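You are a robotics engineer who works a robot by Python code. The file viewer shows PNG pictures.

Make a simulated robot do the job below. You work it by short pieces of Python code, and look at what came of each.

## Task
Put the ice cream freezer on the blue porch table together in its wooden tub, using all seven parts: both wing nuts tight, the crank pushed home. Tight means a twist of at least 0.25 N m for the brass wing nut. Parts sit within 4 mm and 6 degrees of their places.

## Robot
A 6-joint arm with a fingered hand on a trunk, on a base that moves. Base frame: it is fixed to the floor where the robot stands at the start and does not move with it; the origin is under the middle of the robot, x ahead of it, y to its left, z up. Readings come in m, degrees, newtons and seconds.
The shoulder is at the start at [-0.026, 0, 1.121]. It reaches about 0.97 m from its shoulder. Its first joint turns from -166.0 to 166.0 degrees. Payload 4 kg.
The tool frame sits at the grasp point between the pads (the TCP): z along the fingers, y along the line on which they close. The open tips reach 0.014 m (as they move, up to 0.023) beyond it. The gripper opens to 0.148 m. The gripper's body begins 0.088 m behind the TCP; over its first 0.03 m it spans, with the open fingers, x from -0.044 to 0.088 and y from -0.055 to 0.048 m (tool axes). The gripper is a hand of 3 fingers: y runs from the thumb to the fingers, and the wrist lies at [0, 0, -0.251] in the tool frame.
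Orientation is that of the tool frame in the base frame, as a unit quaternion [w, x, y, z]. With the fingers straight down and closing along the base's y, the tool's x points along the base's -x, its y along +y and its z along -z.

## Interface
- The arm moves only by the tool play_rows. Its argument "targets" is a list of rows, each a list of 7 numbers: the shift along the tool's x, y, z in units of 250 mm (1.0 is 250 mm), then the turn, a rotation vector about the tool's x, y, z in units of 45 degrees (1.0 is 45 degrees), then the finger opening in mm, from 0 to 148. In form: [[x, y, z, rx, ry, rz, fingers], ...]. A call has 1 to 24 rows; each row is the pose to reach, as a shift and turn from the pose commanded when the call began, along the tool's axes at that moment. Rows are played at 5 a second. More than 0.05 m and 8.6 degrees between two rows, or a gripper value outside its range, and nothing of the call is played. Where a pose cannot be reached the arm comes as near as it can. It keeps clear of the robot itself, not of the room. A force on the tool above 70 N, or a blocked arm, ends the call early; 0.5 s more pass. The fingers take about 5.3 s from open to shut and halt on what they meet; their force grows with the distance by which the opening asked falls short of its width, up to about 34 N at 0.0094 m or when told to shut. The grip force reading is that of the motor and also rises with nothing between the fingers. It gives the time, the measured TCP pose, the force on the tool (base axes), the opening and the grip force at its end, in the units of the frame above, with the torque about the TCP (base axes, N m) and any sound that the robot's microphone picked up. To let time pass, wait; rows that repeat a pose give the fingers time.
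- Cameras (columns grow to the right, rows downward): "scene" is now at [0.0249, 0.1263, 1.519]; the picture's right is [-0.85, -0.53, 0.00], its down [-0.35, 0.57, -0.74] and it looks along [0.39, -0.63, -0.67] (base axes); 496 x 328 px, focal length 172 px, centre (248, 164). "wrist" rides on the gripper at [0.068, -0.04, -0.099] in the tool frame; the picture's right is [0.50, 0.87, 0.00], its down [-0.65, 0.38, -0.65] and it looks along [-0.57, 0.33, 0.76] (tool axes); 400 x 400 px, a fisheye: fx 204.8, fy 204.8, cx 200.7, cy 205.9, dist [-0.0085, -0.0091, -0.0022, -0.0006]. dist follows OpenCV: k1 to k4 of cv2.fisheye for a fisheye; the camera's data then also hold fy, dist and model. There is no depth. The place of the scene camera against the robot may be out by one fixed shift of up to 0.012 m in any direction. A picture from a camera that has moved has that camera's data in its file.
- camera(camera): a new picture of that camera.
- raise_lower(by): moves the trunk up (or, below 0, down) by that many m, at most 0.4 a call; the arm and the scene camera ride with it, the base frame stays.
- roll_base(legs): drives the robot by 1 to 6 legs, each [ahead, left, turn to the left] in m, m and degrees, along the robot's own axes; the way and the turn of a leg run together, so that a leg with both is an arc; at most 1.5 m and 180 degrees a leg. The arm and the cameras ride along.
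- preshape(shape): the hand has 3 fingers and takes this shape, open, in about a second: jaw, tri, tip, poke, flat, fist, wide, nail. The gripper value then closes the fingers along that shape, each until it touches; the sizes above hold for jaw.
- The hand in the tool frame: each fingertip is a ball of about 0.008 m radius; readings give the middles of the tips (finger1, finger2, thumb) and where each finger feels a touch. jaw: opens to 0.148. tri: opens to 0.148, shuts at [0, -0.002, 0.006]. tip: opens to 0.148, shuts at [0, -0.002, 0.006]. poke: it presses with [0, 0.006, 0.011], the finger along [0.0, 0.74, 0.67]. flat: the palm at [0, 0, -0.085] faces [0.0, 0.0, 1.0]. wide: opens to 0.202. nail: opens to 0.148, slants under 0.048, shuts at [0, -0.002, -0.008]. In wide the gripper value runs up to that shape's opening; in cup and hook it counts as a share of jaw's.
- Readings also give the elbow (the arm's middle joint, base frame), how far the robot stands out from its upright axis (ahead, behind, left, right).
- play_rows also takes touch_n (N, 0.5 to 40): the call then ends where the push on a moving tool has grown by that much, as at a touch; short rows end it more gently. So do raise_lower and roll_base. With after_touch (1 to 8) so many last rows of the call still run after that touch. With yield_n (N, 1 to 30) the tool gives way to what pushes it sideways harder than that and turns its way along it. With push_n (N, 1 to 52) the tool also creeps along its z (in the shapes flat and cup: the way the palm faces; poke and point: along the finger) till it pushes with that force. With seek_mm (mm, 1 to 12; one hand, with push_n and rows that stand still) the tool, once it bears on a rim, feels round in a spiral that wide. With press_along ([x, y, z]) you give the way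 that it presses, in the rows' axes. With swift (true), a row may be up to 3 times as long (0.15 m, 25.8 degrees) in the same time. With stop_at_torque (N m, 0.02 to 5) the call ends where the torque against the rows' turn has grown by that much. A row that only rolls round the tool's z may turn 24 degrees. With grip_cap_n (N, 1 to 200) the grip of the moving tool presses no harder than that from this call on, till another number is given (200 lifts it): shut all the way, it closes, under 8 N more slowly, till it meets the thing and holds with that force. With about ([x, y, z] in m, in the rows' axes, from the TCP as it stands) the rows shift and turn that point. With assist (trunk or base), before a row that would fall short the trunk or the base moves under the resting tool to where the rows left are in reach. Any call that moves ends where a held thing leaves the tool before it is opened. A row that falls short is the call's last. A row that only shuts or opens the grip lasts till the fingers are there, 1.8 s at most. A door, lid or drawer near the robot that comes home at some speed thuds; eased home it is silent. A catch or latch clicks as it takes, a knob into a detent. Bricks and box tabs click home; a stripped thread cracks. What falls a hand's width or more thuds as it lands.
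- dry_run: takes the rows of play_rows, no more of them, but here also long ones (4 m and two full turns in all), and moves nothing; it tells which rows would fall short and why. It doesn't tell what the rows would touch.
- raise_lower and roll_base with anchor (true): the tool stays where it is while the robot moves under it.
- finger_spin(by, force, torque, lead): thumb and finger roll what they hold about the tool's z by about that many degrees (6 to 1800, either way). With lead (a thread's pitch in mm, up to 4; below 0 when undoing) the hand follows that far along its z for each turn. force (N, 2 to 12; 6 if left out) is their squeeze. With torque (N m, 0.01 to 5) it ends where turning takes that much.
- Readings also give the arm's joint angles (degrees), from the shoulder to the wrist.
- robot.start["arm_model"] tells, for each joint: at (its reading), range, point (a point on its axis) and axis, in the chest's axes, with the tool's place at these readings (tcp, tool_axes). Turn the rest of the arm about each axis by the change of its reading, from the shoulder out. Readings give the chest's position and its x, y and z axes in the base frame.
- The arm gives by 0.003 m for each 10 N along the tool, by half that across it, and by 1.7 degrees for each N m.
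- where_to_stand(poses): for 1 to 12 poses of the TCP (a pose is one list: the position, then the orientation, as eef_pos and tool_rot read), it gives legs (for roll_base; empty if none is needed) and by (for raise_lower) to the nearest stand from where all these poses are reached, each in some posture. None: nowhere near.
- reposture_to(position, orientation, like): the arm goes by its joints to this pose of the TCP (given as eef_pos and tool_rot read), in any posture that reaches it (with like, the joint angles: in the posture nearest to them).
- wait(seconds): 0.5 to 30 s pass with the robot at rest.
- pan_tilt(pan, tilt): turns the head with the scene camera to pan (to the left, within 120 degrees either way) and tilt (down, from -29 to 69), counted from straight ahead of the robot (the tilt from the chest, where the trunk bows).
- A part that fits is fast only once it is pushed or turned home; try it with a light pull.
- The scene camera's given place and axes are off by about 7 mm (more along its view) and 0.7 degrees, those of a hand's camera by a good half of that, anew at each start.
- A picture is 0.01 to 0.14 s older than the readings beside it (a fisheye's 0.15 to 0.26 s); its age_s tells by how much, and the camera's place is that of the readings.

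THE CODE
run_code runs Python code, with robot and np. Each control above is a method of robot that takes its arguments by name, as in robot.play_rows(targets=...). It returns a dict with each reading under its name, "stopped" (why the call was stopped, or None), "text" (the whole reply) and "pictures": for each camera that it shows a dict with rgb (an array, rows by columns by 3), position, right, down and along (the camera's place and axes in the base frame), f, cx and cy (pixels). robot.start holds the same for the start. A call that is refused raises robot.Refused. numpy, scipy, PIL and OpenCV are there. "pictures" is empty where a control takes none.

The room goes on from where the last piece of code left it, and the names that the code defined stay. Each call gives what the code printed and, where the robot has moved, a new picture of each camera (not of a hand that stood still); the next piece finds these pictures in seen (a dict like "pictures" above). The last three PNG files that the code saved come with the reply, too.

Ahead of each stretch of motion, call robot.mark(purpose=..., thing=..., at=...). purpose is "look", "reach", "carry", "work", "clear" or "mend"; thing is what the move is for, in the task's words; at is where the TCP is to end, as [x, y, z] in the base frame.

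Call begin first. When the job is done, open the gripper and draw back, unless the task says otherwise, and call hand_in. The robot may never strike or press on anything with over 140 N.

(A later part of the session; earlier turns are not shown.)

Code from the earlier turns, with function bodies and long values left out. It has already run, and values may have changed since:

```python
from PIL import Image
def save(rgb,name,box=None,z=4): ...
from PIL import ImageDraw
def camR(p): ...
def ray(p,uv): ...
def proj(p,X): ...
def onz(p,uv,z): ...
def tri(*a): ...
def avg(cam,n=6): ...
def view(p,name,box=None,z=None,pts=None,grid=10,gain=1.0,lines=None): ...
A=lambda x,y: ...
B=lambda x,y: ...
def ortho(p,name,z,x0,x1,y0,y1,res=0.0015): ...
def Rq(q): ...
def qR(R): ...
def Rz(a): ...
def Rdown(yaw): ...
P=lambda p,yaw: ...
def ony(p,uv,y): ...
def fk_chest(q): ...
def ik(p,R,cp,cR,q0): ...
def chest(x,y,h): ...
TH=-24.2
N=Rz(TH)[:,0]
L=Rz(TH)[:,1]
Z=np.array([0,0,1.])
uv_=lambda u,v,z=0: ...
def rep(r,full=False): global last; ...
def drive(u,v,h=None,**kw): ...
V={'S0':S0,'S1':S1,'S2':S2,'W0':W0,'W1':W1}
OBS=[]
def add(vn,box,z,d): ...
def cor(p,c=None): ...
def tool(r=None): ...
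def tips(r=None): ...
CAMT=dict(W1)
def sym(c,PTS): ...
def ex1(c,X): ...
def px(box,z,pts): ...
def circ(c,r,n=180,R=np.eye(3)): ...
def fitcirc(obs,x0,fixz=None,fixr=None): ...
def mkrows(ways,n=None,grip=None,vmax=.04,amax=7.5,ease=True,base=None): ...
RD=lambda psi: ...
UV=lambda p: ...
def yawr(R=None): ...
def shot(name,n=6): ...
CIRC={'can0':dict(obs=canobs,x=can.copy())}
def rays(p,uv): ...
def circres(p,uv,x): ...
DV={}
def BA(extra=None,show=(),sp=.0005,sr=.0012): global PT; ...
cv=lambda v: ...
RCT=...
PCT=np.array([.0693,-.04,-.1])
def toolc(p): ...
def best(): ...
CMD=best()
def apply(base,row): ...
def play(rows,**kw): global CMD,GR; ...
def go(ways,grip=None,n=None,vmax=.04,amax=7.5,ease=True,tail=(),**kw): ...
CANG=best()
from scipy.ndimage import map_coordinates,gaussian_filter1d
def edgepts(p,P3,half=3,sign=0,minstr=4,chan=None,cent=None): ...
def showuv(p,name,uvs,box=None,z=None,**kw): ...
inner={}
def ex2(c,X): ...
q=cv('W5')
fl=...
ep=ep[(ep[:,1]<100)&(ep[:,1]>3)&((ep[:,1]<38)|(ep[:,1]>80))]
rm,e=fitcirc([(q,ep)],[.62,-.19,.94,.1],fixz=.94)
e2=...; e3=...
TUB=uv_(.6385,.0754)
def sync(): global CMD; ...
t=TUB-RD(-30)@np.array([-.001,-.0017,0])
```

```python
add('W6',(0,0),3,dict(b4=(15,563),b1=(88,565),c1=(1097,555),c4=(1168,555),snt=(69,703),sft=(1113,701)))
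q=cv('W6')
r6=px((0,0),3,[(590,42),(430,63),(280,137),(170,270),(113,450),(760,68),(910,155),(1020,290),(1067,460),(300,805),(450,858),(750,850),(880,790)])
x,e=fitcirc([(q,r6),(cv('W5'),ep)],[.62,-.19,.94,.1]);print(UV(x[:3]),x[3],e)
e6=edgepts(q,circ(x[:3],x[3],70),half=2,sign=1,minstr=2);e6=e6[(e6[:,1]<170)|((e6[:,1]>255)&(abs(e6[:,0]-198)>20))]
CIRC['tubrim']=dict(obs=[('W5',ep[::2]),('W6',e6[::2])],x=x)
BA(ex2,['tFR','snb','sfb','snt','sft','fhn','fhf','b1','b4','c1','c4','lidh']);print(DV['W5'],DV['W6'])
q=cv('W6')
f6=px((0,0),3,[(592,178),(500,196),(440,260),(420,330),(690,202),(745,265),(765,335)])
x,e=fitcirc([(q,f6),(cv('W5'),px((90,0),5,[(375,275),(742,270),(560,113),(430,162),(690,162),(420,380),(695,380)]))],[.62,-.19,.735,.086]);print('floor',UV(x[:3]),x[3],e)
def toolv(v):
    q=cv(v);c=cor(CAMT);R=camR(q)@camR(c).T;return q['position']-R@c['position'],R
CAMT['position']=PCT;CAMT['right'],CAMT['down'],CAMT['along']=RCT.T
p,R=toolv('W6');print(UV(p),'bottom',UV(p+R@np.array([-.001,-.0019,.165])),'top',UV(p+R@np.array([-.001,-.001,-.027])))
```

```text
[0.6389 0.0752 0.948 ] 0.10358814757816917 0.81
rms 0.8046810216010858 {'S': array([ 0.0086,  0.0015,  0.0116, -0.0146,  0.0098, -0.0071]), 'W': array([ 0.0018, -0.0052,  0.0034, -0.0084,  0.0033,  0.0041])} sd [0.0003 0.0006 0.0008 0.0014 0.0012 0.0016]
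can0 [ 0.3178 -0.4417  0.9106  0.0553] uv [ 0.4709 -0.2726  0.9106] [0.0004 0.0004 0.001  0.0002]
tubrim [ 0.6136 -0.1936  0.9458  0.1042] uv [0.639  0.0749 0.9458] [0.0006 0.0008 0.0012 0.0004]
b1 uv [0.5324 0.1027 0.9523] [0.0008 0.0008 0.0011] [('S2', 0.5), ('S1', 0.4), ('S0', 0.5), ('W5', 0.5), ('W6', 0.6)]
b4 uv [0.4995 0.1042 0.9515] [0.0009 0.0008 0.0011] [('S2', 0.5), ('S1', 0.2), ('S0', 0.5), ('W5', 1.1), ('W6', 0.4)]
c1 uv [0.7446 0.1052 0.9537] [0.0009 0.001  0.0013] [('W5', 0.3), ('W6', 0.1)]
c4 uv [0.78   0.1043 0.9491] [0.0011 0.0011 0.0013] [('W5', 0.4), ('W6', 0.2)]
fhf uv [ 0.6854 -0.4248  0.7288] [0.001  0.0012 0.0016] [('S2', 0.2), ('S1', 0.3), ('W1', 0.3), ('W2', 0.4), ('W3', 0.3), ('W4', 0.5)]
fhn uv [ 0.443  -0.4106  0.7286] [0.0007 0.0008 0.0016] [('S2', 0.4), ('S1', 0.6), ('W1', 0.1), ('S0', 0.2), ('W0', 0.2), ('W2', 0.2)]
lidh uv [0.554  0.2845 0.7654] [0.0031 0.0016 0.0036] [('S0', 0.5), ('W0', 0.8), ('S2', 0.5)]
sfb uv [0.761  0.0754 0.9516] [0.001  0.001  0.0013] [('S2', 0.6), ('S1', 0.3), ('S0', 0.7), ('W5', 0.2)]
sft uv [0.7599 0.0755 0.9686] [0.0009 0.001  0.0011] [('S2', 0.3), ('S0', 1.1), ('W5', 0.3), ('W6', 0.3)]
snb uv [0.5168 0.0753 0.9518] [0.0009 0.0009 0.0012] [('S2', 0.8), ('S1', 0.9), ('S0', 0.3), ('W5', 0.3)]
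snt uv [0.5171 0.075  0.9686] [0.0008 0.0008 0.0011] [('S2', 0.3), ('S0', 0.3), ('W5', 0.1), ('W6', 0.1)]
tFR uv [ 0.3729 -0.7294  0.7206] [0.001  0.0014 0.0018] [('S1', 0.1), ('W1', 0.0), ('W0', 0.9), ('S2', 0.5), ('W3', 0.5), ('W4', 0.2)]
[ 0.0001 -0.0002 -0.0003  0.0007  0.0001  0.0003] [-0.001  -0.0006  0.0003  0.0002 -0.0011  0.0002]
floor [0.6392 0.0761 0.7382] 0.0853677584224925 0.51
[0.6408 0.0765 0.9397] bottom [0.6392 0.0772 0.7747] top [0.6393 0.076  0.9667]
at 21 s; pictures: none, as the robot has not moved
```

```python
def rel(du=0,dv=0,dz=0,R=None): return (CMD[0]+uv_(du,dv,dz),CMD[1] if R is None else R)
go([rel(-.0002,-.0014,-.008),rel(-.0002,-.0014,-.045)],vmax=.003,ease=False,touch_n=6)
shot('W7');view(cv('W7'),'a.png',z=3,grid=50,gain=1.5)
```

```text
t: 24.8 | eef_pos: [0.6152, -0.191, 0.9011] | tool_rot: [0.001, 0.951, 0.31, 0.002] | wrist_force: [0.1, 0.6, -2.9] | ft_torque: [-0.06, 0.04, 0.04] | grip_width: 0.1078 | grip_force: 24.7 | fingertips: [[0.0516, 0.0301, 0.0058], [-0.0547, 0.0309, 0.0058], [0.0002, -0.0627, 0.0067]] | touch: [[0.0476, 0.0279, 0.0059], [-0.0499, 0.0288, 0.0062], [-0.001, -0.0575, 0.0058]] | joint angles: [-20.1, 28.3, 0.0, 106.4, -4.3, 37.7, 52.8] | joints allow a turn about the tool's z of: [120.0, -220.0] | stopped in row 16: the force on the tool changed by as much as was asked; the commanded pose now lies on the row's line, as far along as the tool got
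   uv [0.64   0.0775 0.9019] yaw -29.7 zax [ 0.005   0.0018 -1.    ] meas-cmd mm [0. 0. 0.] F [-0.2  0.6 -2.9] stopped: stopped in row 16: the force on the tool changed by as much as was asked; the commanded pose now lies on the row's line, as far along as the tool got
at 25 s; pictures: scene, wrist, a.png
```

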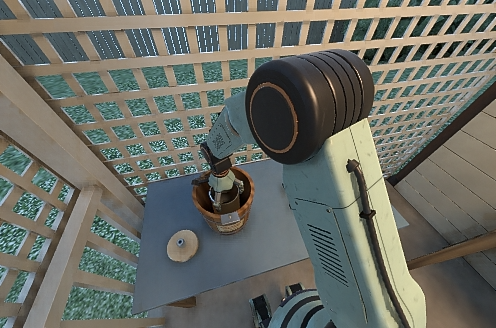

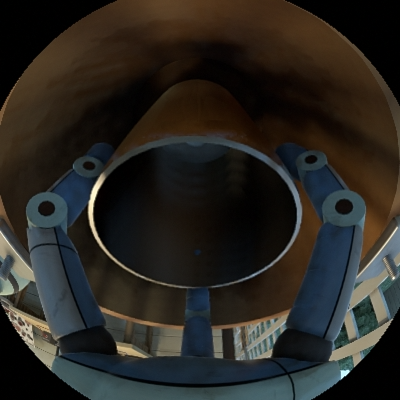

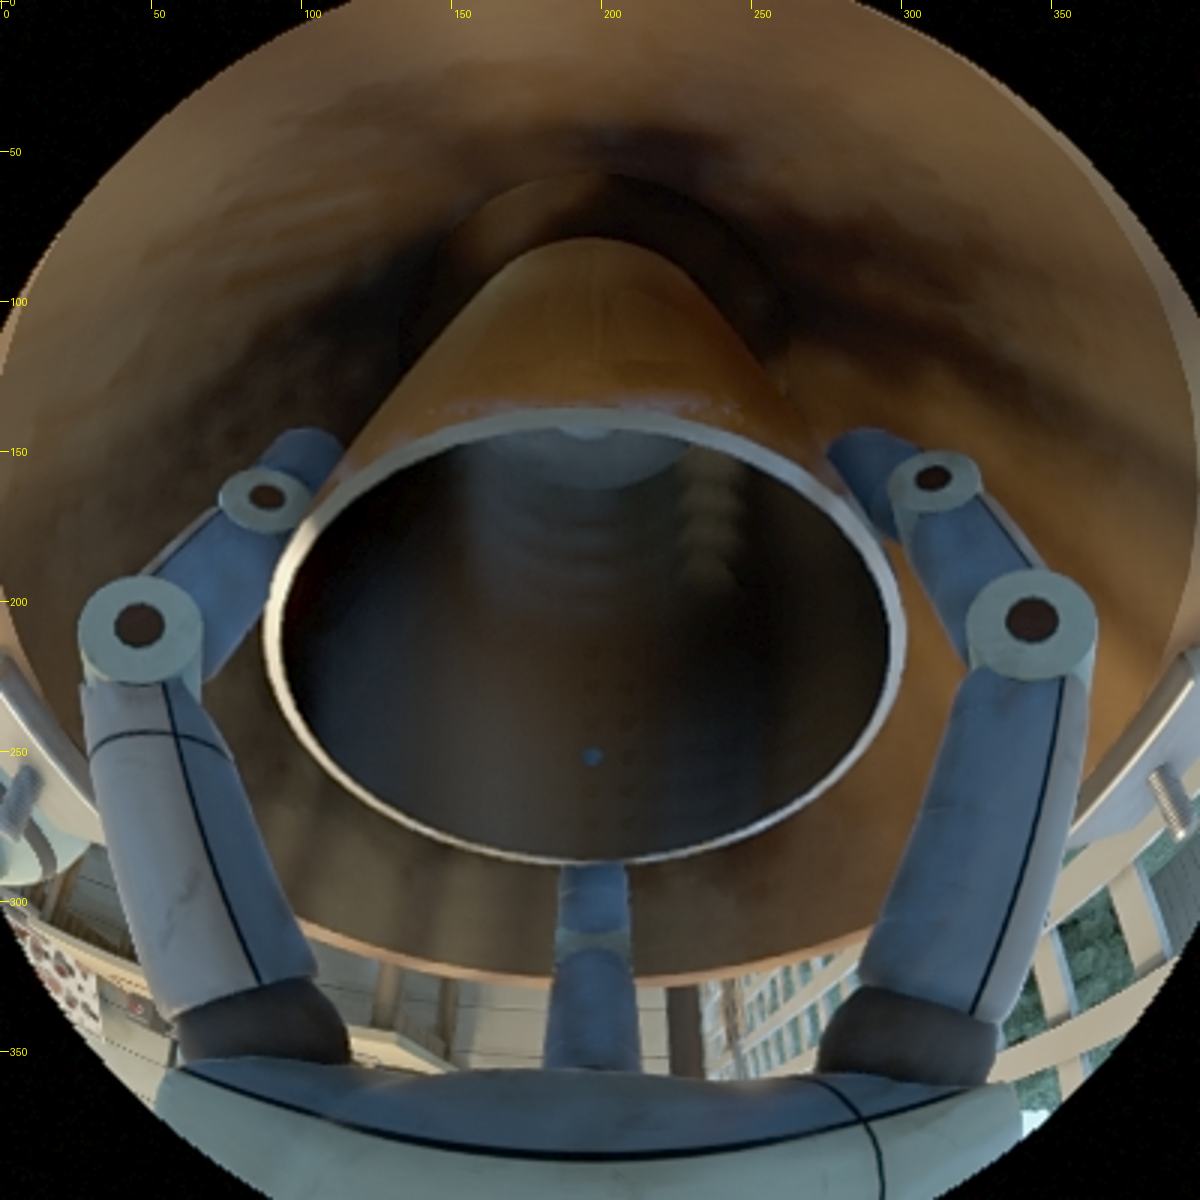

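```python
go([rel(.0003,-.002,-.0005)],n=2,tail=(128,))
robot.mark(purpose='clear',thing='can',at=list(uv_(.64,.06,1.03)))
go([rel(0,0,.075),(uv_(.64,.055,1.03),RD(-30))],grip=128)
shot('W8');view(cv('W8'),'a.png',z=3,grid=50,gain=1.5,pts=circ(TUB+Z*.9285,.054,30))
```

```text
t: 26.2 | eef_pos: [0.614, -0.194, 0.9016] | tool_rot: [0.0, 0.95, 0.312, 0.003] | wrist_force: [0.1, 0.1, 0.8] | ft_torque: [0.0, -0.02, -0.03] | grip_width: 0.129 | grip_force: 0.0 | fingertips: [[0.0631, 0.0353, 0.0058], [-0.063, 0.0367, 0.0061], [0.0, -0.0721, 0.0056]] | joint angles: [-19.8, 28.3, 0.0, 106.7, -4.1, 37.3, 52.4] | joints allow a turn about the tool's z of: [120.0, -220.0]
   uv [0.6395 0.074  0.9014] yaw -29.5 zax [ 0.0041  0.0047 -1.    ] meas-cmd mm [-0.8 -1.4 -0. ] F [0.1 0.1 0.8] stopped: None
t: 27.8 | eef_pos: [0.6052, -0.2146, 1.0283] | tool_rot: [-0.002, 0.952, 0.306, 0.0] | wrist_force: [-1.0, 1.1, 0.7] | ft_torque: [0.02, -0.02, -0.02] | grip_width: 0.129 | grip_force: 0.1 | fingertips: [[0.0631, 0.0353, 0.0058], [-0.063, 0.0367, 0.0061], [0.0, -0.0721, 0.0056]] | joint angles: [-18.1, 15.7, 0.0, 102.5, -2.9, 54.5, 49.5] | joints allow a turn about the tool's z of: [120.0, -220.0]
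   uv [0.6395 0.0517 1.0283] yaw -30.1 zax [-0.0021  0.0017 -1.    ] meas-cmd mm [-0.5 -3.3 -1.7] F [-1.4  0.6  0.7] stopped: None
at 28 s; pictures: scene, wrist, a.png
```

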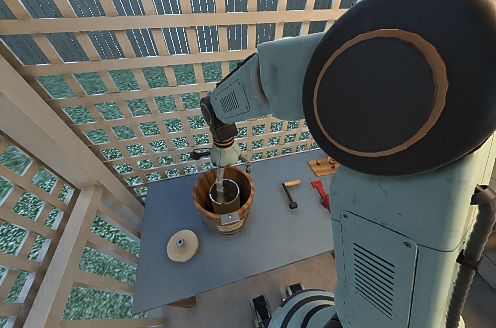

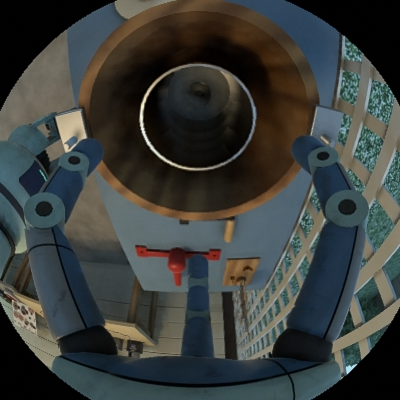

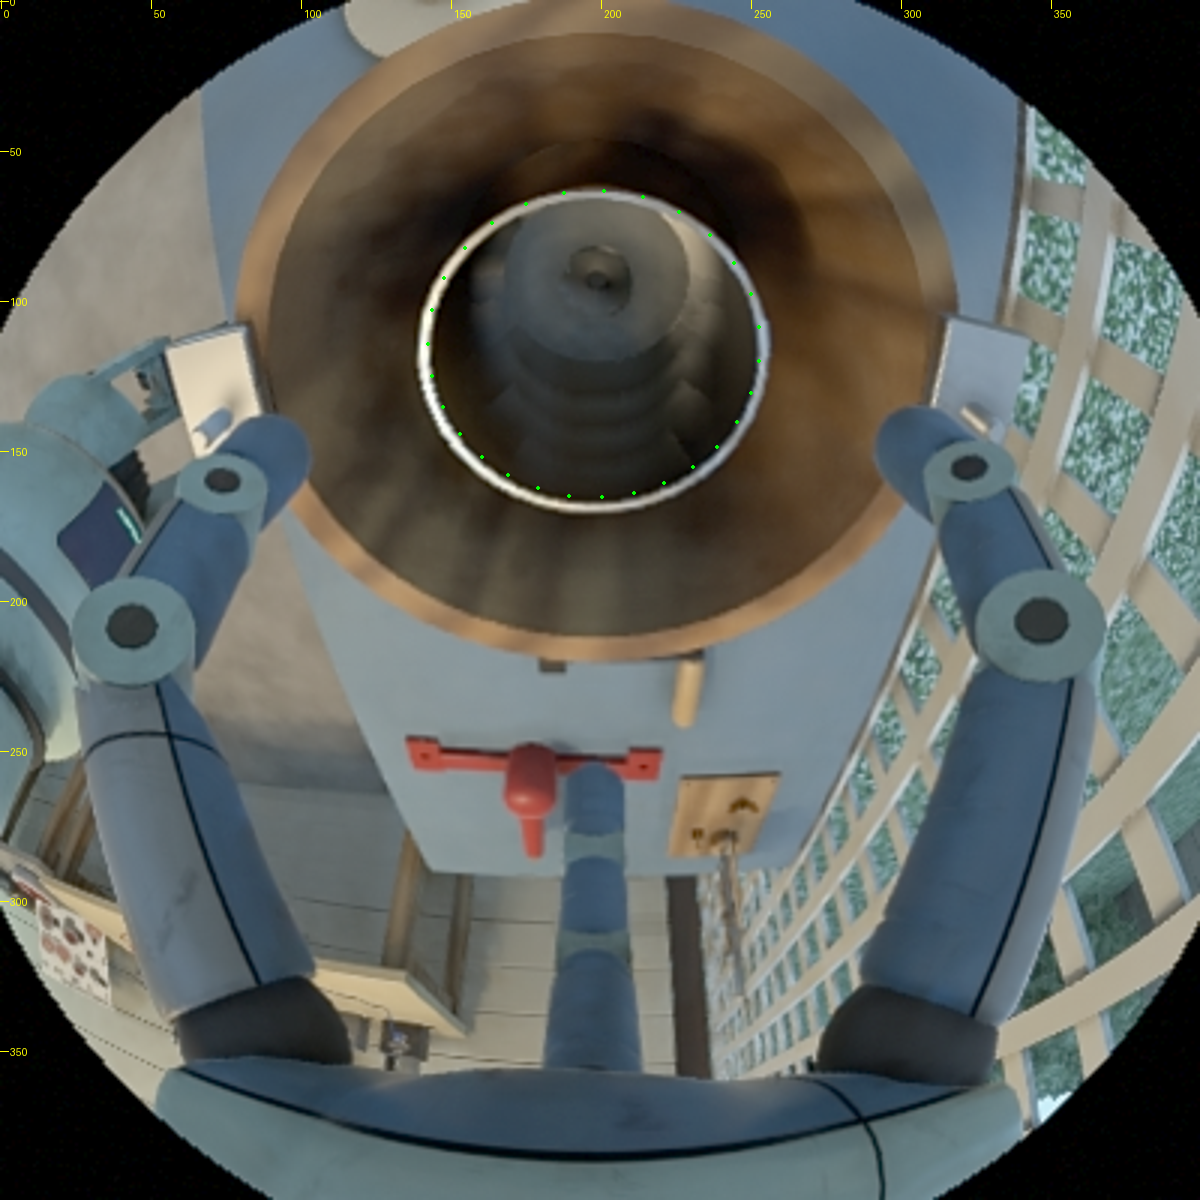

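```python
q=cv('W8');tr=CIRC['tubrim']['x']
e8=edgepts(q,circ(tr[:3],tr[3],70),half=3,sign=1,minstr=2);e8=e8[(e8[:,1]<100)|(e8[:,1]>170)]
x,e=fitcirc([(q,e8)],tr,fixr=tr[3]);print('tub',UV(x[:3]),e)
c8=edgepts(q,circ(TUB+Z*.9285-L*.002,.054,50),half=3,sign=1,minstr=8)
x,e=fitcirc([(q,c8)],tr,fixr=.0538);print('can',UV(x[:3]),e)
print('socket',UV(onz(q,px((0,0),3,[(598,279)])[0],.755)))
print('studs',UV(onz(q,px((0,0),3,[(201,438)])[0],.9686)),UV(onz(q,px((0,0),3,[(996,431)])[0],.9686)))
view(q,'a.png',(210,240,280,350),z=10,gain=1.2)
```

```text
tub [0.6392 0.0737 0.9471] 0.16
can [0.6384 0.0728 0.9294] 0.15
socket [0.6391 0.0719 0.755 ]
studs [0.5169 0.0734 0.9686] [0.762  0.074  0.9686]
at 28 s; pictures: a.png
```

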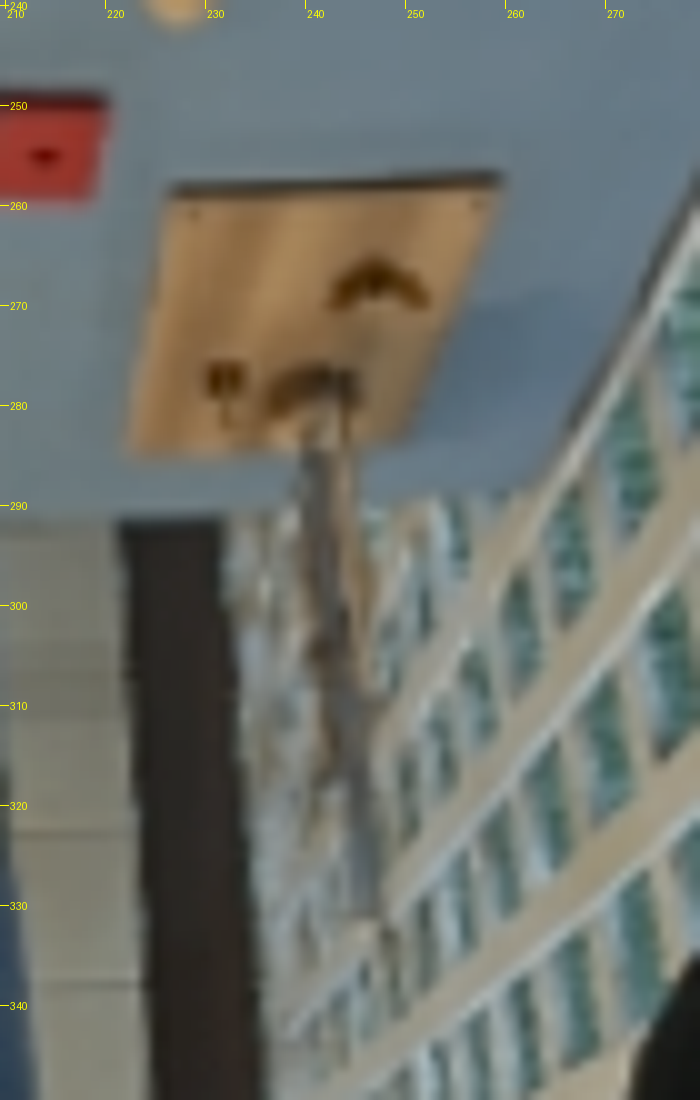

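```python
add('W8',(210,240),10,dict(fhf=(45,156),bdFL=(169,197),bdBL=(505,184),bdFR=(123,458),scFL=(194,213),n1=(377,283),n2=(224,382),dcol=(315,398),dtop=(375,965)))
add('W8',(0,0),3,dict(snt=(201,438),sft=(996,431),tFR=(433,872),fhn=(424,755),b4=(166,349),c1=(950,320)))
add('S1',(180,125),9,dict(dcol=(374,360)));add('S2',(110,80),5,dict(dtop=(1189,268)))
CIRC['tubrim']['obs'].append(('W8',e8[::4]))
BA(ex2,['n1','n2','dcol','dtop','bdFL','bdBL','bdFR','snt','sft'])
def onv(p,uv,v):
    o,d=ray(p,uv); return o+d*(v-o@L)/(d@L)
for xy in [(563,800),(590,720),(640,685),(695,640)]: print(UV(onv(cv('W2'),px((0,0),3,[xy])[0],-.1)))
T={'dash':(.81,-.58,.96),'dashup':(.78,-.5,1.22),'tubup':(.639,.075,1.22),'tub':(.639,.075,.96),'far':(.761,.075,.98),'near':(.517,.075,.98),'n1':(.815,-.50,.745),'n2':(.765,-.572,.745),'lid':(.554,.285,.75),'frame':(.564,-.418,.77),'crank':(.62,-.24,.745),'crankon':(.66,-.12,1.0)}
for u,v in [(.22,-.25),(.24,-.23),(.24,-.25)]:
    b=uv_(u,v);c=chest(b[0],b[1],TH);print(u,v)
    for k,t in T.items(): print('  ',k,*ik(uv_(*t),RD(0),*c,[0,30,0,90,0,60,0]))
```

```text
rms 0.8803351835887683 {'S': array([ 0.0085,  0.0012,  0.0112, -0.0143,  0.0105, -0.0057]), 'W': array([ 0.0021, -0.0051,  0.0038, -0.0077,  0.0027,  0.005 ])} sd [0.0003 0.0006 0.0008 0.0014 0.0011 0.0015]
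can0 [ 0.3176 -0.442   0.9109  0.0552] uv [ 0.4709 -0.273   0.9109] [0.0004 0.0004 0.001  0.0002]
tubrim [ 0.6139 -0.1941  0.946   0.1041] uv [0.6395 0.0747 0.946 ] [0.0005 0.0007 0.0011 0.0004]
bdBL uv [ 0.8467 -0.452   0.7285] [0.0016 0.0021 0.0021] [('S2', 0.4), ('S1', 0.2), ('W1', 0.3), ('S0', 0.2), ('W8', 0.4)]
bdFL uv [ 0.7292 -0.4517  0.7282] [0.0011 0.0012 0.0017] [('S2', 0.5), ('S1', 0.6), ('W1', 0.4), ('S0', 0.5), ('W2', 0.3), ('W3', 0.3), ('W8', 0.3)]
bdFR uv [ 0.7294 -0.65    0.7283] [0.0012 0.0019 0.0018] [('S2', 0.0), ('S1', 0.3), ('W1', 0.5), ('S0', 0.2), ('W0', 0.9), ('W3', 0.6), ('W4', 0.2), ('W8', 0.4)]
dcol uv [ 0.7998 -0.5882  0.7379] [0.0018 0.0058 0.004 ] [('W8', 0.2), ('S1', 0.3)]
dtop uv [ 0.7939 -0.5824  0.9616] [0.0024 0.0073 0.0049] [('S1', 0.9), ('S0', 0.5), ('W8', 3.2), ('S2', 0.7)]
n1 uv [ 0.8099 -0.5009  0.7375] [0.0015 0.002  0.0021] [('S2', 0.3), ('S1', 0.4), ('W1', 0.4), ('S0', 0.4), ('W8', 0.3)]
n2 uv [ 0.7619 -0.5735  0.7375] [0.0015 0.002  0.0021] [('S2', 0.1), ('S1', 0.2), ('W1', 0.3), ('S0', 0.1), ('W8', 0.4)]
sft uv [0.7608 0.075  0.9688] [0.0007 0.0009 0.0011] [('S2', 0.3), ('S0', 1.1), ('W5', 0.5), ('W6', 0.1), ('W8', 0.4)]
snt uv [0.5179 0.0748 0.9688] [0.0007 0.0006 0.0011] [('S2', 0.3), ('S0', 0.3), ('W5', 0.1), ('W6', 0.2), ('W8', 0.3)]
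[ 0.2997 -0.1     0.8696]
[ 0.2761 -0.1     0.7789]
[ 0.2197 -0.1     0.7119]
[ 0.1365 -0.1     0.6041]
0.22 -0.25
   dash [ 28.9  56.9   0.   39.4   3.9  76.9 -29.6] 0.0
   dashup [ 25.2  48.2   0.   12.1   3.6 112.4 -23.6] 0.0015
   tubup [-39.7  20.8   0.   63.7  -5.   89.4  39.5] 0.0
   tub [-37.2  30.8   0.   91.4  -6.1  51.6  40.8] 0.0
   far [-30.8  44.9   0.   60.   -4.3  68.4  32.1] 0.0
   near [-46.9  18.4   0.  111.1  -8.1  45.4  52.3] 0.0
   n1 [ 21.6  68.2   0.   52.2   3.7  52.2 -23.7] 0.0
   n2 [ 29.   66.1   0.   58.1   5.   49.  -32. ] 0.0
   lid [-55.2  66.2   0.   62.4  -8.8  47.2  60.9] 0.0
   frame [ 23.9  39.3   0.  121.7  15.2  12.2 -38.6] 0.0
   crank [ -1.3  43.4   0.  116.7  -0.8  12.1   2.1] 0.0
   crankon [-16.4  17.6   0.  104.8  -2.9  50.1  18.1] 0.0
0.24 -0.23
   dash [ 31.2  54.7   0.   44.1   4.2  74.5 -32.1] 0.0
   dashup [ 27.8  40.4   0.   27.9   3.8 104.7 -26.6] 0.0
   tubup [-39.3  15.7   0.   71.6  -5.   86.6  39.4] 0.0
   tub [-36.8  27.2   0.   98.1  -6.3  48.6  40.7] 0.0
   far [-30.1  39.9   0.   69.6  -4.4  63.8  31.8] 0.0
   near [-47.   15.    0.  116.7  -8.4  43.2  52.9] 0.0
   n1 [ 23.8  66.4   0.   56.8   4.2  49.7 -26.3] 0.0
   n2 [ 31.3  65.1   0.   60.8   5.5  47.5 -34.8] 0.0
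   lid [-55.6  62.3   0.   71.8  -9.7  41.9  62.7] 0.0
   frame [ 27.6  39.1   0.  123.4  19.2  11.1 -46.3] 0.0
   crank [  1.4  42.4   0.  120.5   1.2   9.2  -2.5] 0.0
   crankon [-14.6  14.5   0.  109.9  -2.6  48.1  16.2] 0.0
0.24 -0.25
   dash [ 29.8  52.    0.   49.3   4.1  71.9 -30.8] 0.0
   dashup [ 26.   36.6   0.   34.8   3.5 101.4 -25.1] 0.0
   tubup [-41.1  17.9   0.   68.4  -5.2  87.7  41.1] 0.0
   tub [-38.6  28.9   0.   95.3  -6.4  49.8  42.4] 0.0
   far [-31.7  41.7   0.   66.2  -4.5  65.4  33.4] 0.0
   near [-48.8  16.9   0.  113.9  -8.5  44.3  54.7] 0.0
   n1 [ 22.2  64.9   0.   59.9   4.   47.9 -24.7] 0.0
   n2 [ 29.8  63.4   0.   64.6   5.5  45.3 -33.4] 0.0
   lid [-56.6  64.7   0.   66.3  -9.3  45.   63. ] 0.0
   frame [ 25.   38.5   0.  125.1  19.9   9.8 -44.5] 0.0
   crank [ -1.4  42.4   0.  120.5  -1.2   9.2   2.5] 0.0
   crankon [-17.1  15.2   0.  108.8  -3.1  48.5  19. ] 0.0
at 28 s; pictures: none, as the robot has not moved
```

```python
robot.mark(purpose='reach',thing='dasher',at=list(uv_(.797,-.585,.95)))
drive(.235,-.25);sync()
go([(uv_(.797,-.585,1.035),RD(60))],grip=70)
shot('W9');shot('S3');view(cv('W9'),'a.png',z=3,grid=50,gain=1.2,pts=[PT[k] for k in('n1','n2','dcol','dtop','bdFL','bdBL','bdFR','fhf')]);view(V['W9'],'b.png',(120,40,260,200),z=7,gain=1.2)
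```

```text
t: 30.0
eef_pos: [0.5699, -0.3715, 1.0283]
tool_rot: [-0.001, 0.951, 0.309, -0.001]
wrist_force: [-0.5, -0.5, -0.3]
ft_torque: [-0.02, 0.0, -0.01]
grip_width: 0.129
grip_force: 0.0
shape: jaw
fingertips: [[0.0631, 0.0353, 0.0058], [-0.063, 0.0367, 0.0061], [0.0, -0.0721, 0.0056]]
joint angles: [-18.1, 15.8, 0.0, 102.4, -2.9, 54.6, 49.6]
elbow: [0.2684, -0.3493, 1.4499]
trunk travel left (down, up): [-0.271, 0.046]
robot x, y, heading: [0.1118, -0.3224, -24.4]
stands out: [0.516, 0.281, 0.352, 0.26]
chest position: [0.0609, -0.3012, 1.1245]
chest axes: [[0.9045, -0.404, -0.1366], [0.4078, 0.9131, -0.0003], [0.1249, -0.0555, 0.9906]]
head pan, tilt: [-15.1, 48.0]
t: 33.4 | eef_pos: [0.4871, -0.8615, 1.0348] | tool_rot: [0.0, 0.456, 0.89, -0.001] | wrist_force: [0.9, 0.9, 0.7] | ft_torque: [0.01, 0.03, -0.03] | grip_width: 0.0697 | grip_force: 0.1 | fingertips: [[0.0368, 0.0219, 0.0054], [-0.0367, 0.0208, 0.0056], [0.0003, -0.0436, 0.007]] | joint angles: [31.0, 48.8, 0.0, 43.3, 4.0, 81.1, -91.2] | joints allow a turn about the tool's z of: [260.0, -80.0]
   uv [ 0.7976 -0.5862  1.0345] yaw 60.0 zax [ 0.0002 -0.0022 -1.    ] meas-cmd mm [ 0.6 -1.2 -0.5] F [0.5 1.2 0.7] stopped: None
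at 33 s; pictures: scene, wrist, a.png, b.png
```

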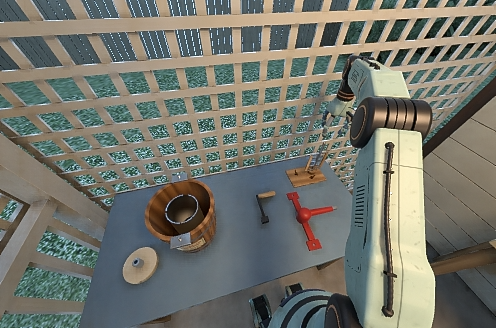

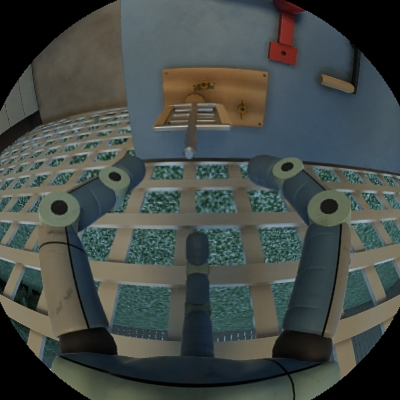

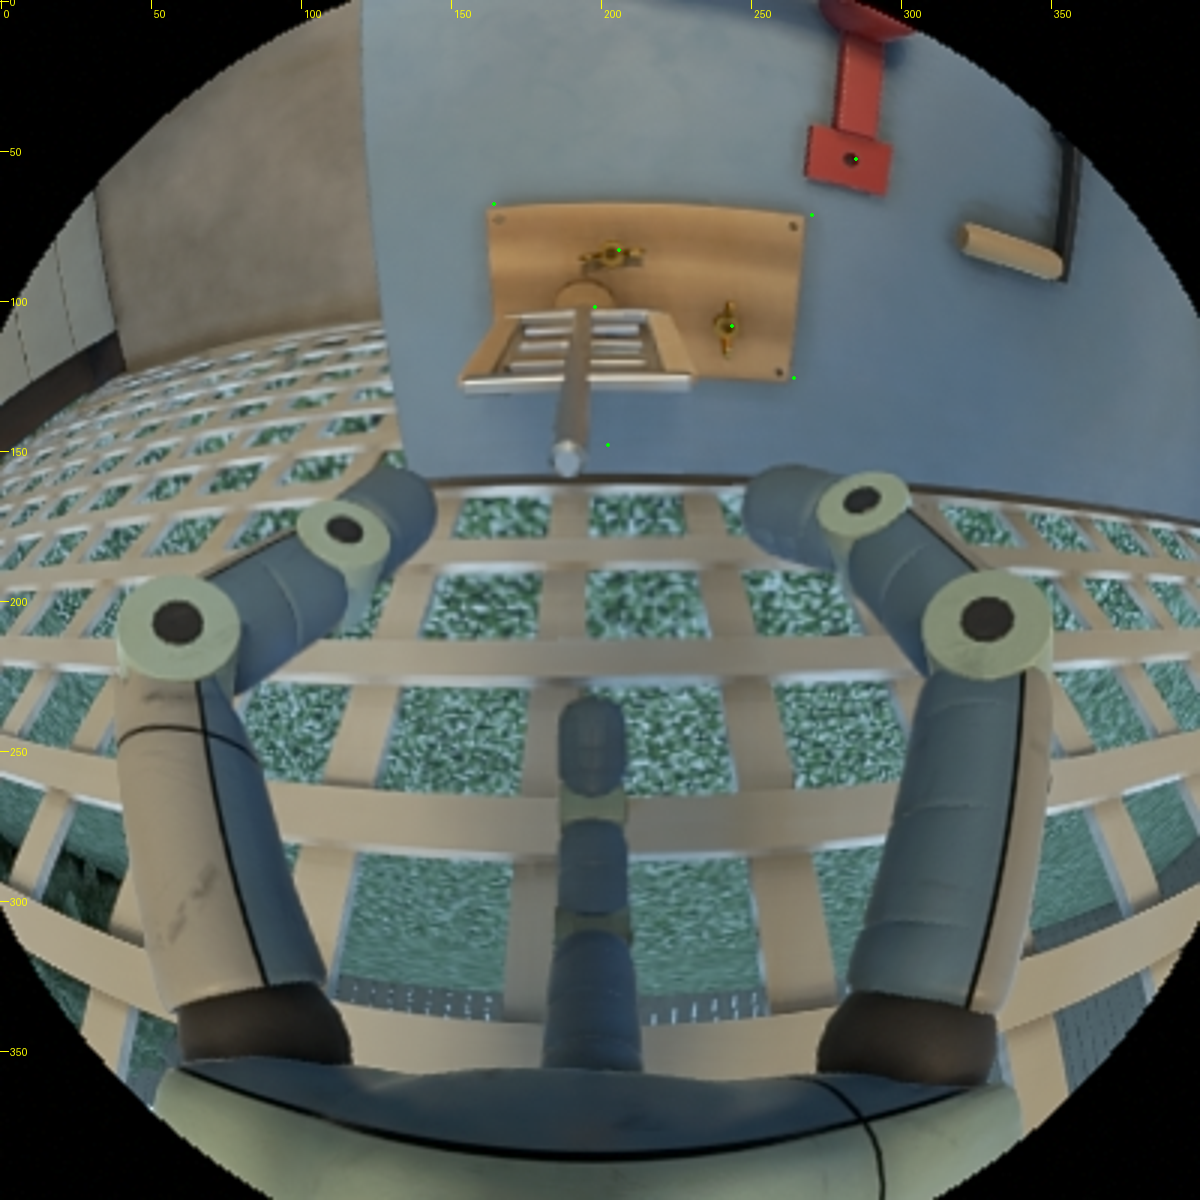

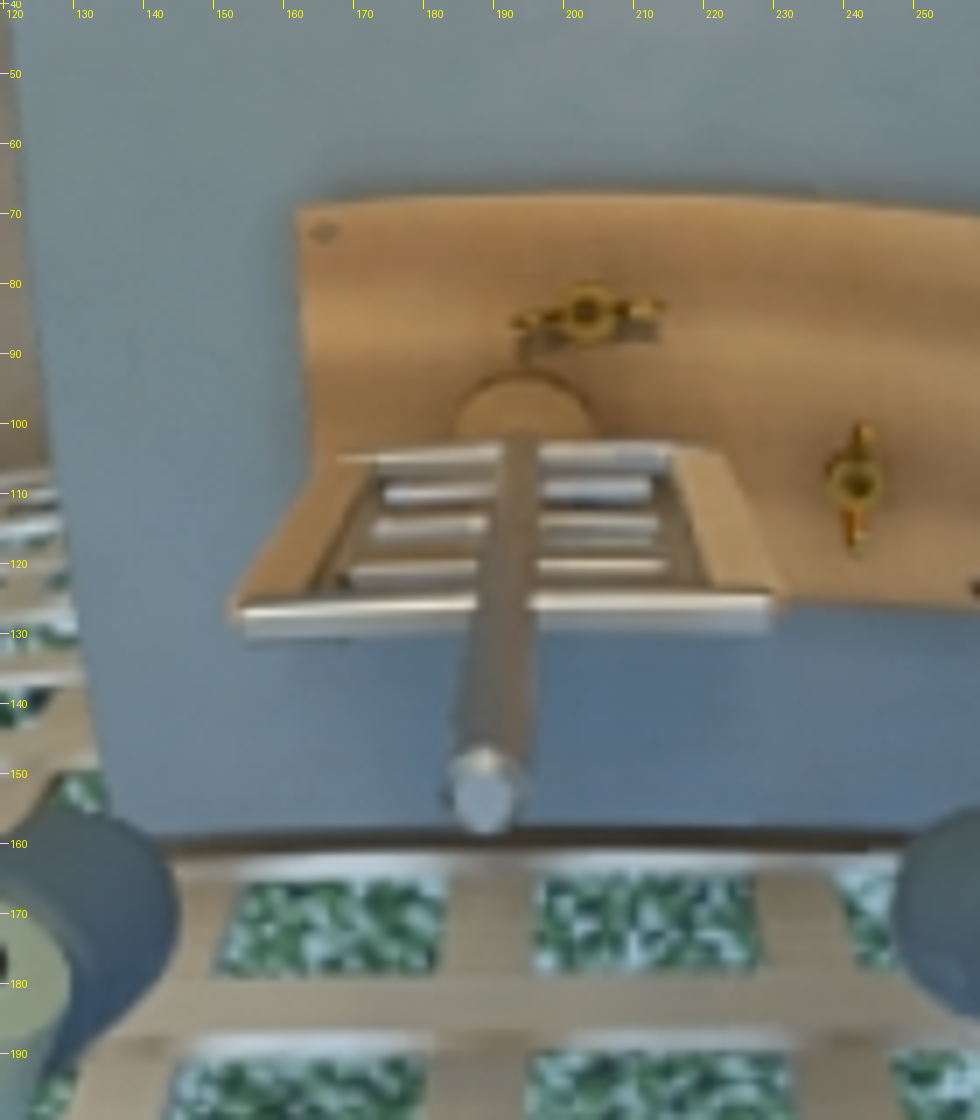

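```python
OBS[:]=[o for o in OBS if not(o[0]=='W8' and o[1]=='dtop')]
add('W9',(120,40),7,dict(bdFR=(296,210),n2=(587,312),n1=(856,484),dcol=(523,428),dtop=(484,803)))
add('W9',(0,0),3,dict(fhf=(851,159),bdFL=(805,217),bdBL=(788,380),scFL=(794,226),qR=(805,176),qL=(886,195)))
BA(ex2,['n1','n2','dcol','dtop','bdFL','bdBL','bdFR','fhf','fhn'],sp=.0008)
q=cv('W9')
def onu(p,uv,u):
    o,d=ray(p,uv); return o+d*(u-o@N)/(d@N)
uc=PT['dcol']@N
for n,xy in dict(top=(484,803),barL=(232,622),barR=(785,612),botL=(318,462),botR=(722,455),barC=(505,617)).items(): print(n,UV(onu(q,px((120,40),7,[xy])[0],uc)))
view(cv('S3'),'a.png',(280,110,350,195),z=12,pts=[PT['dtop'],PT['dcol']])
view(cv('W8'),'b.png',(225,290,270,360),z=14,pts=[PT['dtop']+Z*h for h in(-.04,-.02,0,.02)])
```

```text
rms 0.7975342083547008 {'S': array([ 0.0085,  0.001 ,  0.0103, -0.0142,  0.0104, -0.0066]), 'W': array([ 0.0022, -0.0051,  0.0034, -0.0076,  0.003 ,  0.0059])} sd [0.0003 0.0007 0.0008 0.0013 0.0011 0.0014]
can0 [ 0.3174 -0.4424  0.9111  0.0552] uv [ 0.4708 -0.2735  0.9111] [0.0005 0.0005 0.001  0.0002]
tubrim [ 0.6144 -0.1939  0.9454  0.1044] uv [0.6399 0.075  0.9454] [0.0006 0.0007 0.0013 0.0004]
bdBL uv [ 0.8481 -0.4532  0.7277] [0.0011 0.0012 0.0018] [('S2', 0.4), ('S1', 0.1), ('W1', 0.3), ('S0', 0.2), ('W8', 0.4), ('W9', 0.1)]
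bdFL uv [ 0.7307 -0.4531  0.7269] [0.0008 0.001  0.0015] [('S2', 0.5), ('S1', 0.5), ('W1', 0.2), ('S0', 0.5), ('W2', 0.5), ('W3', 0.2), ('W8', 0.5), ('W9', 0.3)]
bdFR uv [ 0.7315 -0.6523  0.7269] [0.001  0.0012 0.0017] [('S2', 0.0), ('S1', 0.2), ('W1', 0.6), ('S0', 0.2), ('W0', 1.1), ('W3', 0.3), ('W4', 0.3), ('W8', 0.8), ('W9', 0.5)]
dcol uv [ 0.7981 -0.5926  0.7354] [0.0013 0.0013 0.0024] [('W8', 0.7), ('S1', 0.8), ('W9', 0.5)]
dtop uv [ 0.8048 -0.5932  0.9513] [0.0013 0.0014 0.0026] [('S1', 0.9), ('S0', 0.4), ('S2', 0.5), ('W9', 0.2)]
fhf uv [ 0.6853 -0.4259  0.7288] [0.0007 0.0009 0.0013] [('S2', 0.3), ('S1', 0.2), ('W1', 0.3), ('W2', 0.2), ('W3', 0.2), ('W4', 0.3), ('W8', 0.1), ('W9', 0.1)]
fhn uv [ 0.4425 -0.4111  0.7286] [0.0007 0.0008 0.0013] [('S2', 0.3), ('S1', 0.5), ('W1', 0.2), ('S0', 0.1), ('W0', 0.3), ('W2', 0.3), ('W8', 0.8)]
n1 uv [ 0.8108 -0.5017  0.7371] [0.001  0.0011 0.0018] [('S2', 0.3), ('S1', 0.4), ('W1', 0.5), ('S0', 0.3), ('W8', 0.3), ('W9', 0.0)]
n2 uv [ 0.7639 -0.5755  0.7361] [0.001  0.0011 0.0019] [('S2', 0.2), ('S1', 0.2), ('W1', 0.2), ('S0', 0.1), ('W8', 0.5), ('W9', 0.1)]
top [ 0.7981 -0.5923  0.9649]
barL [ 0.7981 -0.6401  0.89  ]
barR [ 0.7981 -0.5437  0.8891]
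botL [ 0.7981 -0.6439  0.7649]
botR [ 0.7981 -0.542   0.7637]
barC [ 0.7981 -0.5921  0.8932]
at 33 s; pictures: a.png, b.png
```

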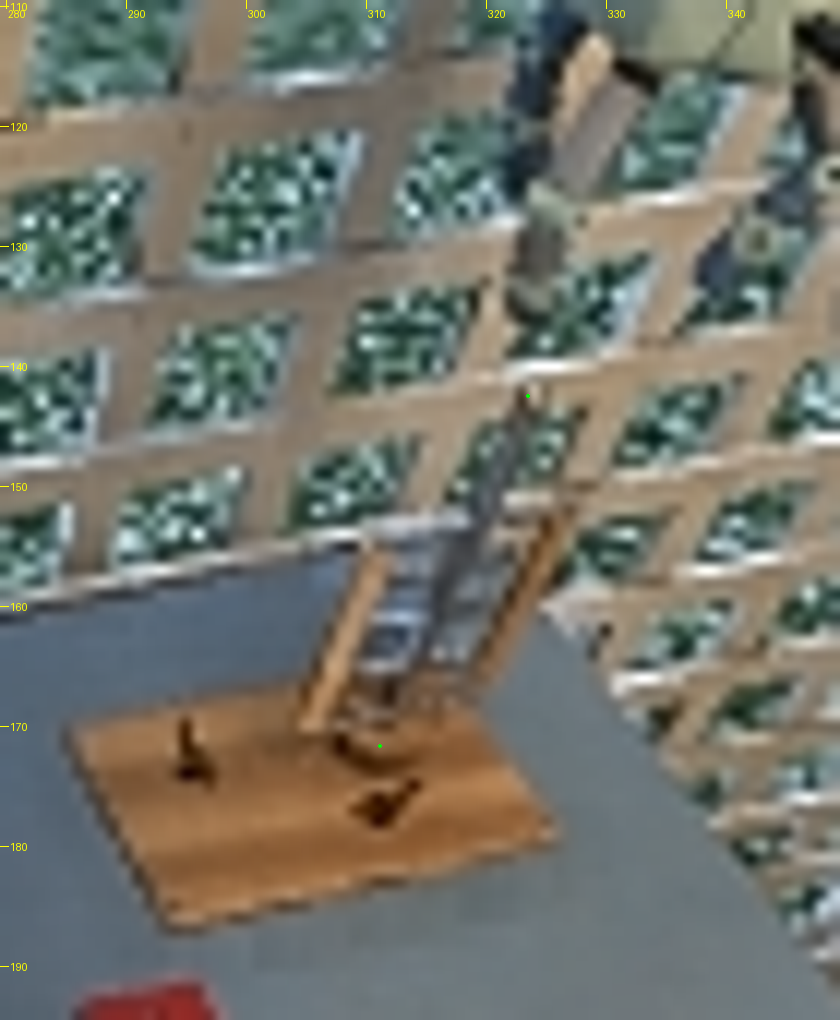

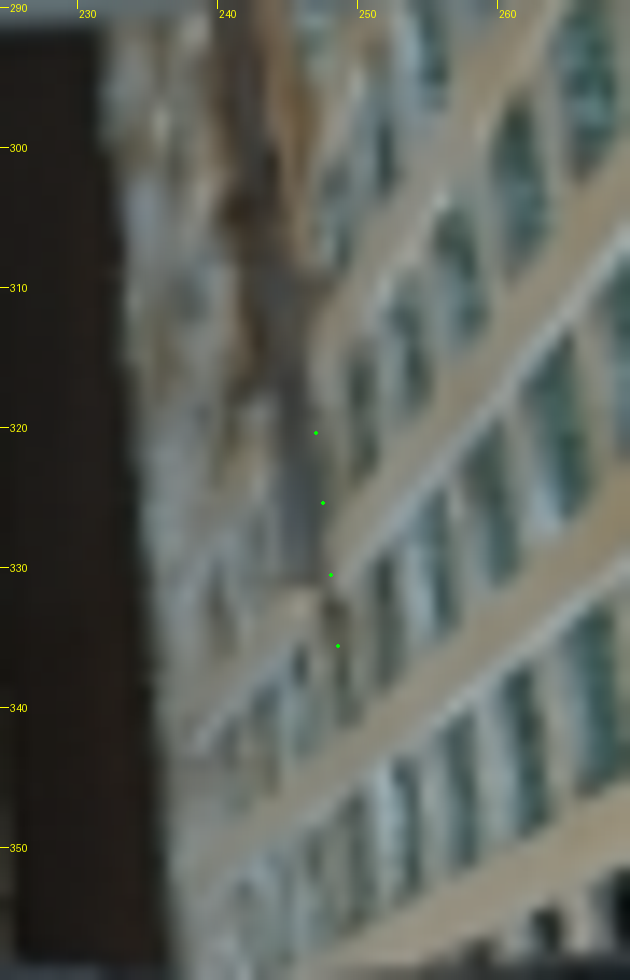

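```python
OBS[:]=[o for o in OBS if o[1]!='dtop']
go([(uv_(.7978,-.5915,.941),RD(60))],grip=30,vmax=.018)
shot('W10');view(cv('W10'),'a.png',(100,50,300,270),z=5,gain=1.2,pts=[uv_(.798,-.5923,h) for h in (.735,.893,.954,.965)])
view(V['W10'],'b.png',(180,70,280,150),z=11,gain=1.2)
```

```text
t: 35.4 | eef_pos: [0.486, -0.8664, 0.9414] | tool_rot: [0.0, 0.456, 0.89, -0.001] | wrist_force: [0.6, -0.2, 0.0] | ft_torque: [0.02, 0.03, 0.01] | grip_width: 0.0298 | grip_force: 0.1 | fingertips: [[0.0202, 0.0107, 0.0052], [-0.0201, 0.0116, 0.0063], [-0.0007, -0.0229, 0.006]] | joint angles: [30.8, 53.1, 0.0, 50.2, 4.2, 69.8, -91.8] | joints allow a turn about the tool's z of: [260.0, -80.0]
   uv [ 0.7995 -0.5913  0.9411] yaw 60.0 zax [ 0.0003 -0.0025 -1.    ] meas-cmd mm [1.7 0.2 0.1] F [0.6 0.1 0. ] stopped: None
at 35 s; pictures: scene, wrist, a.png, b.png
```

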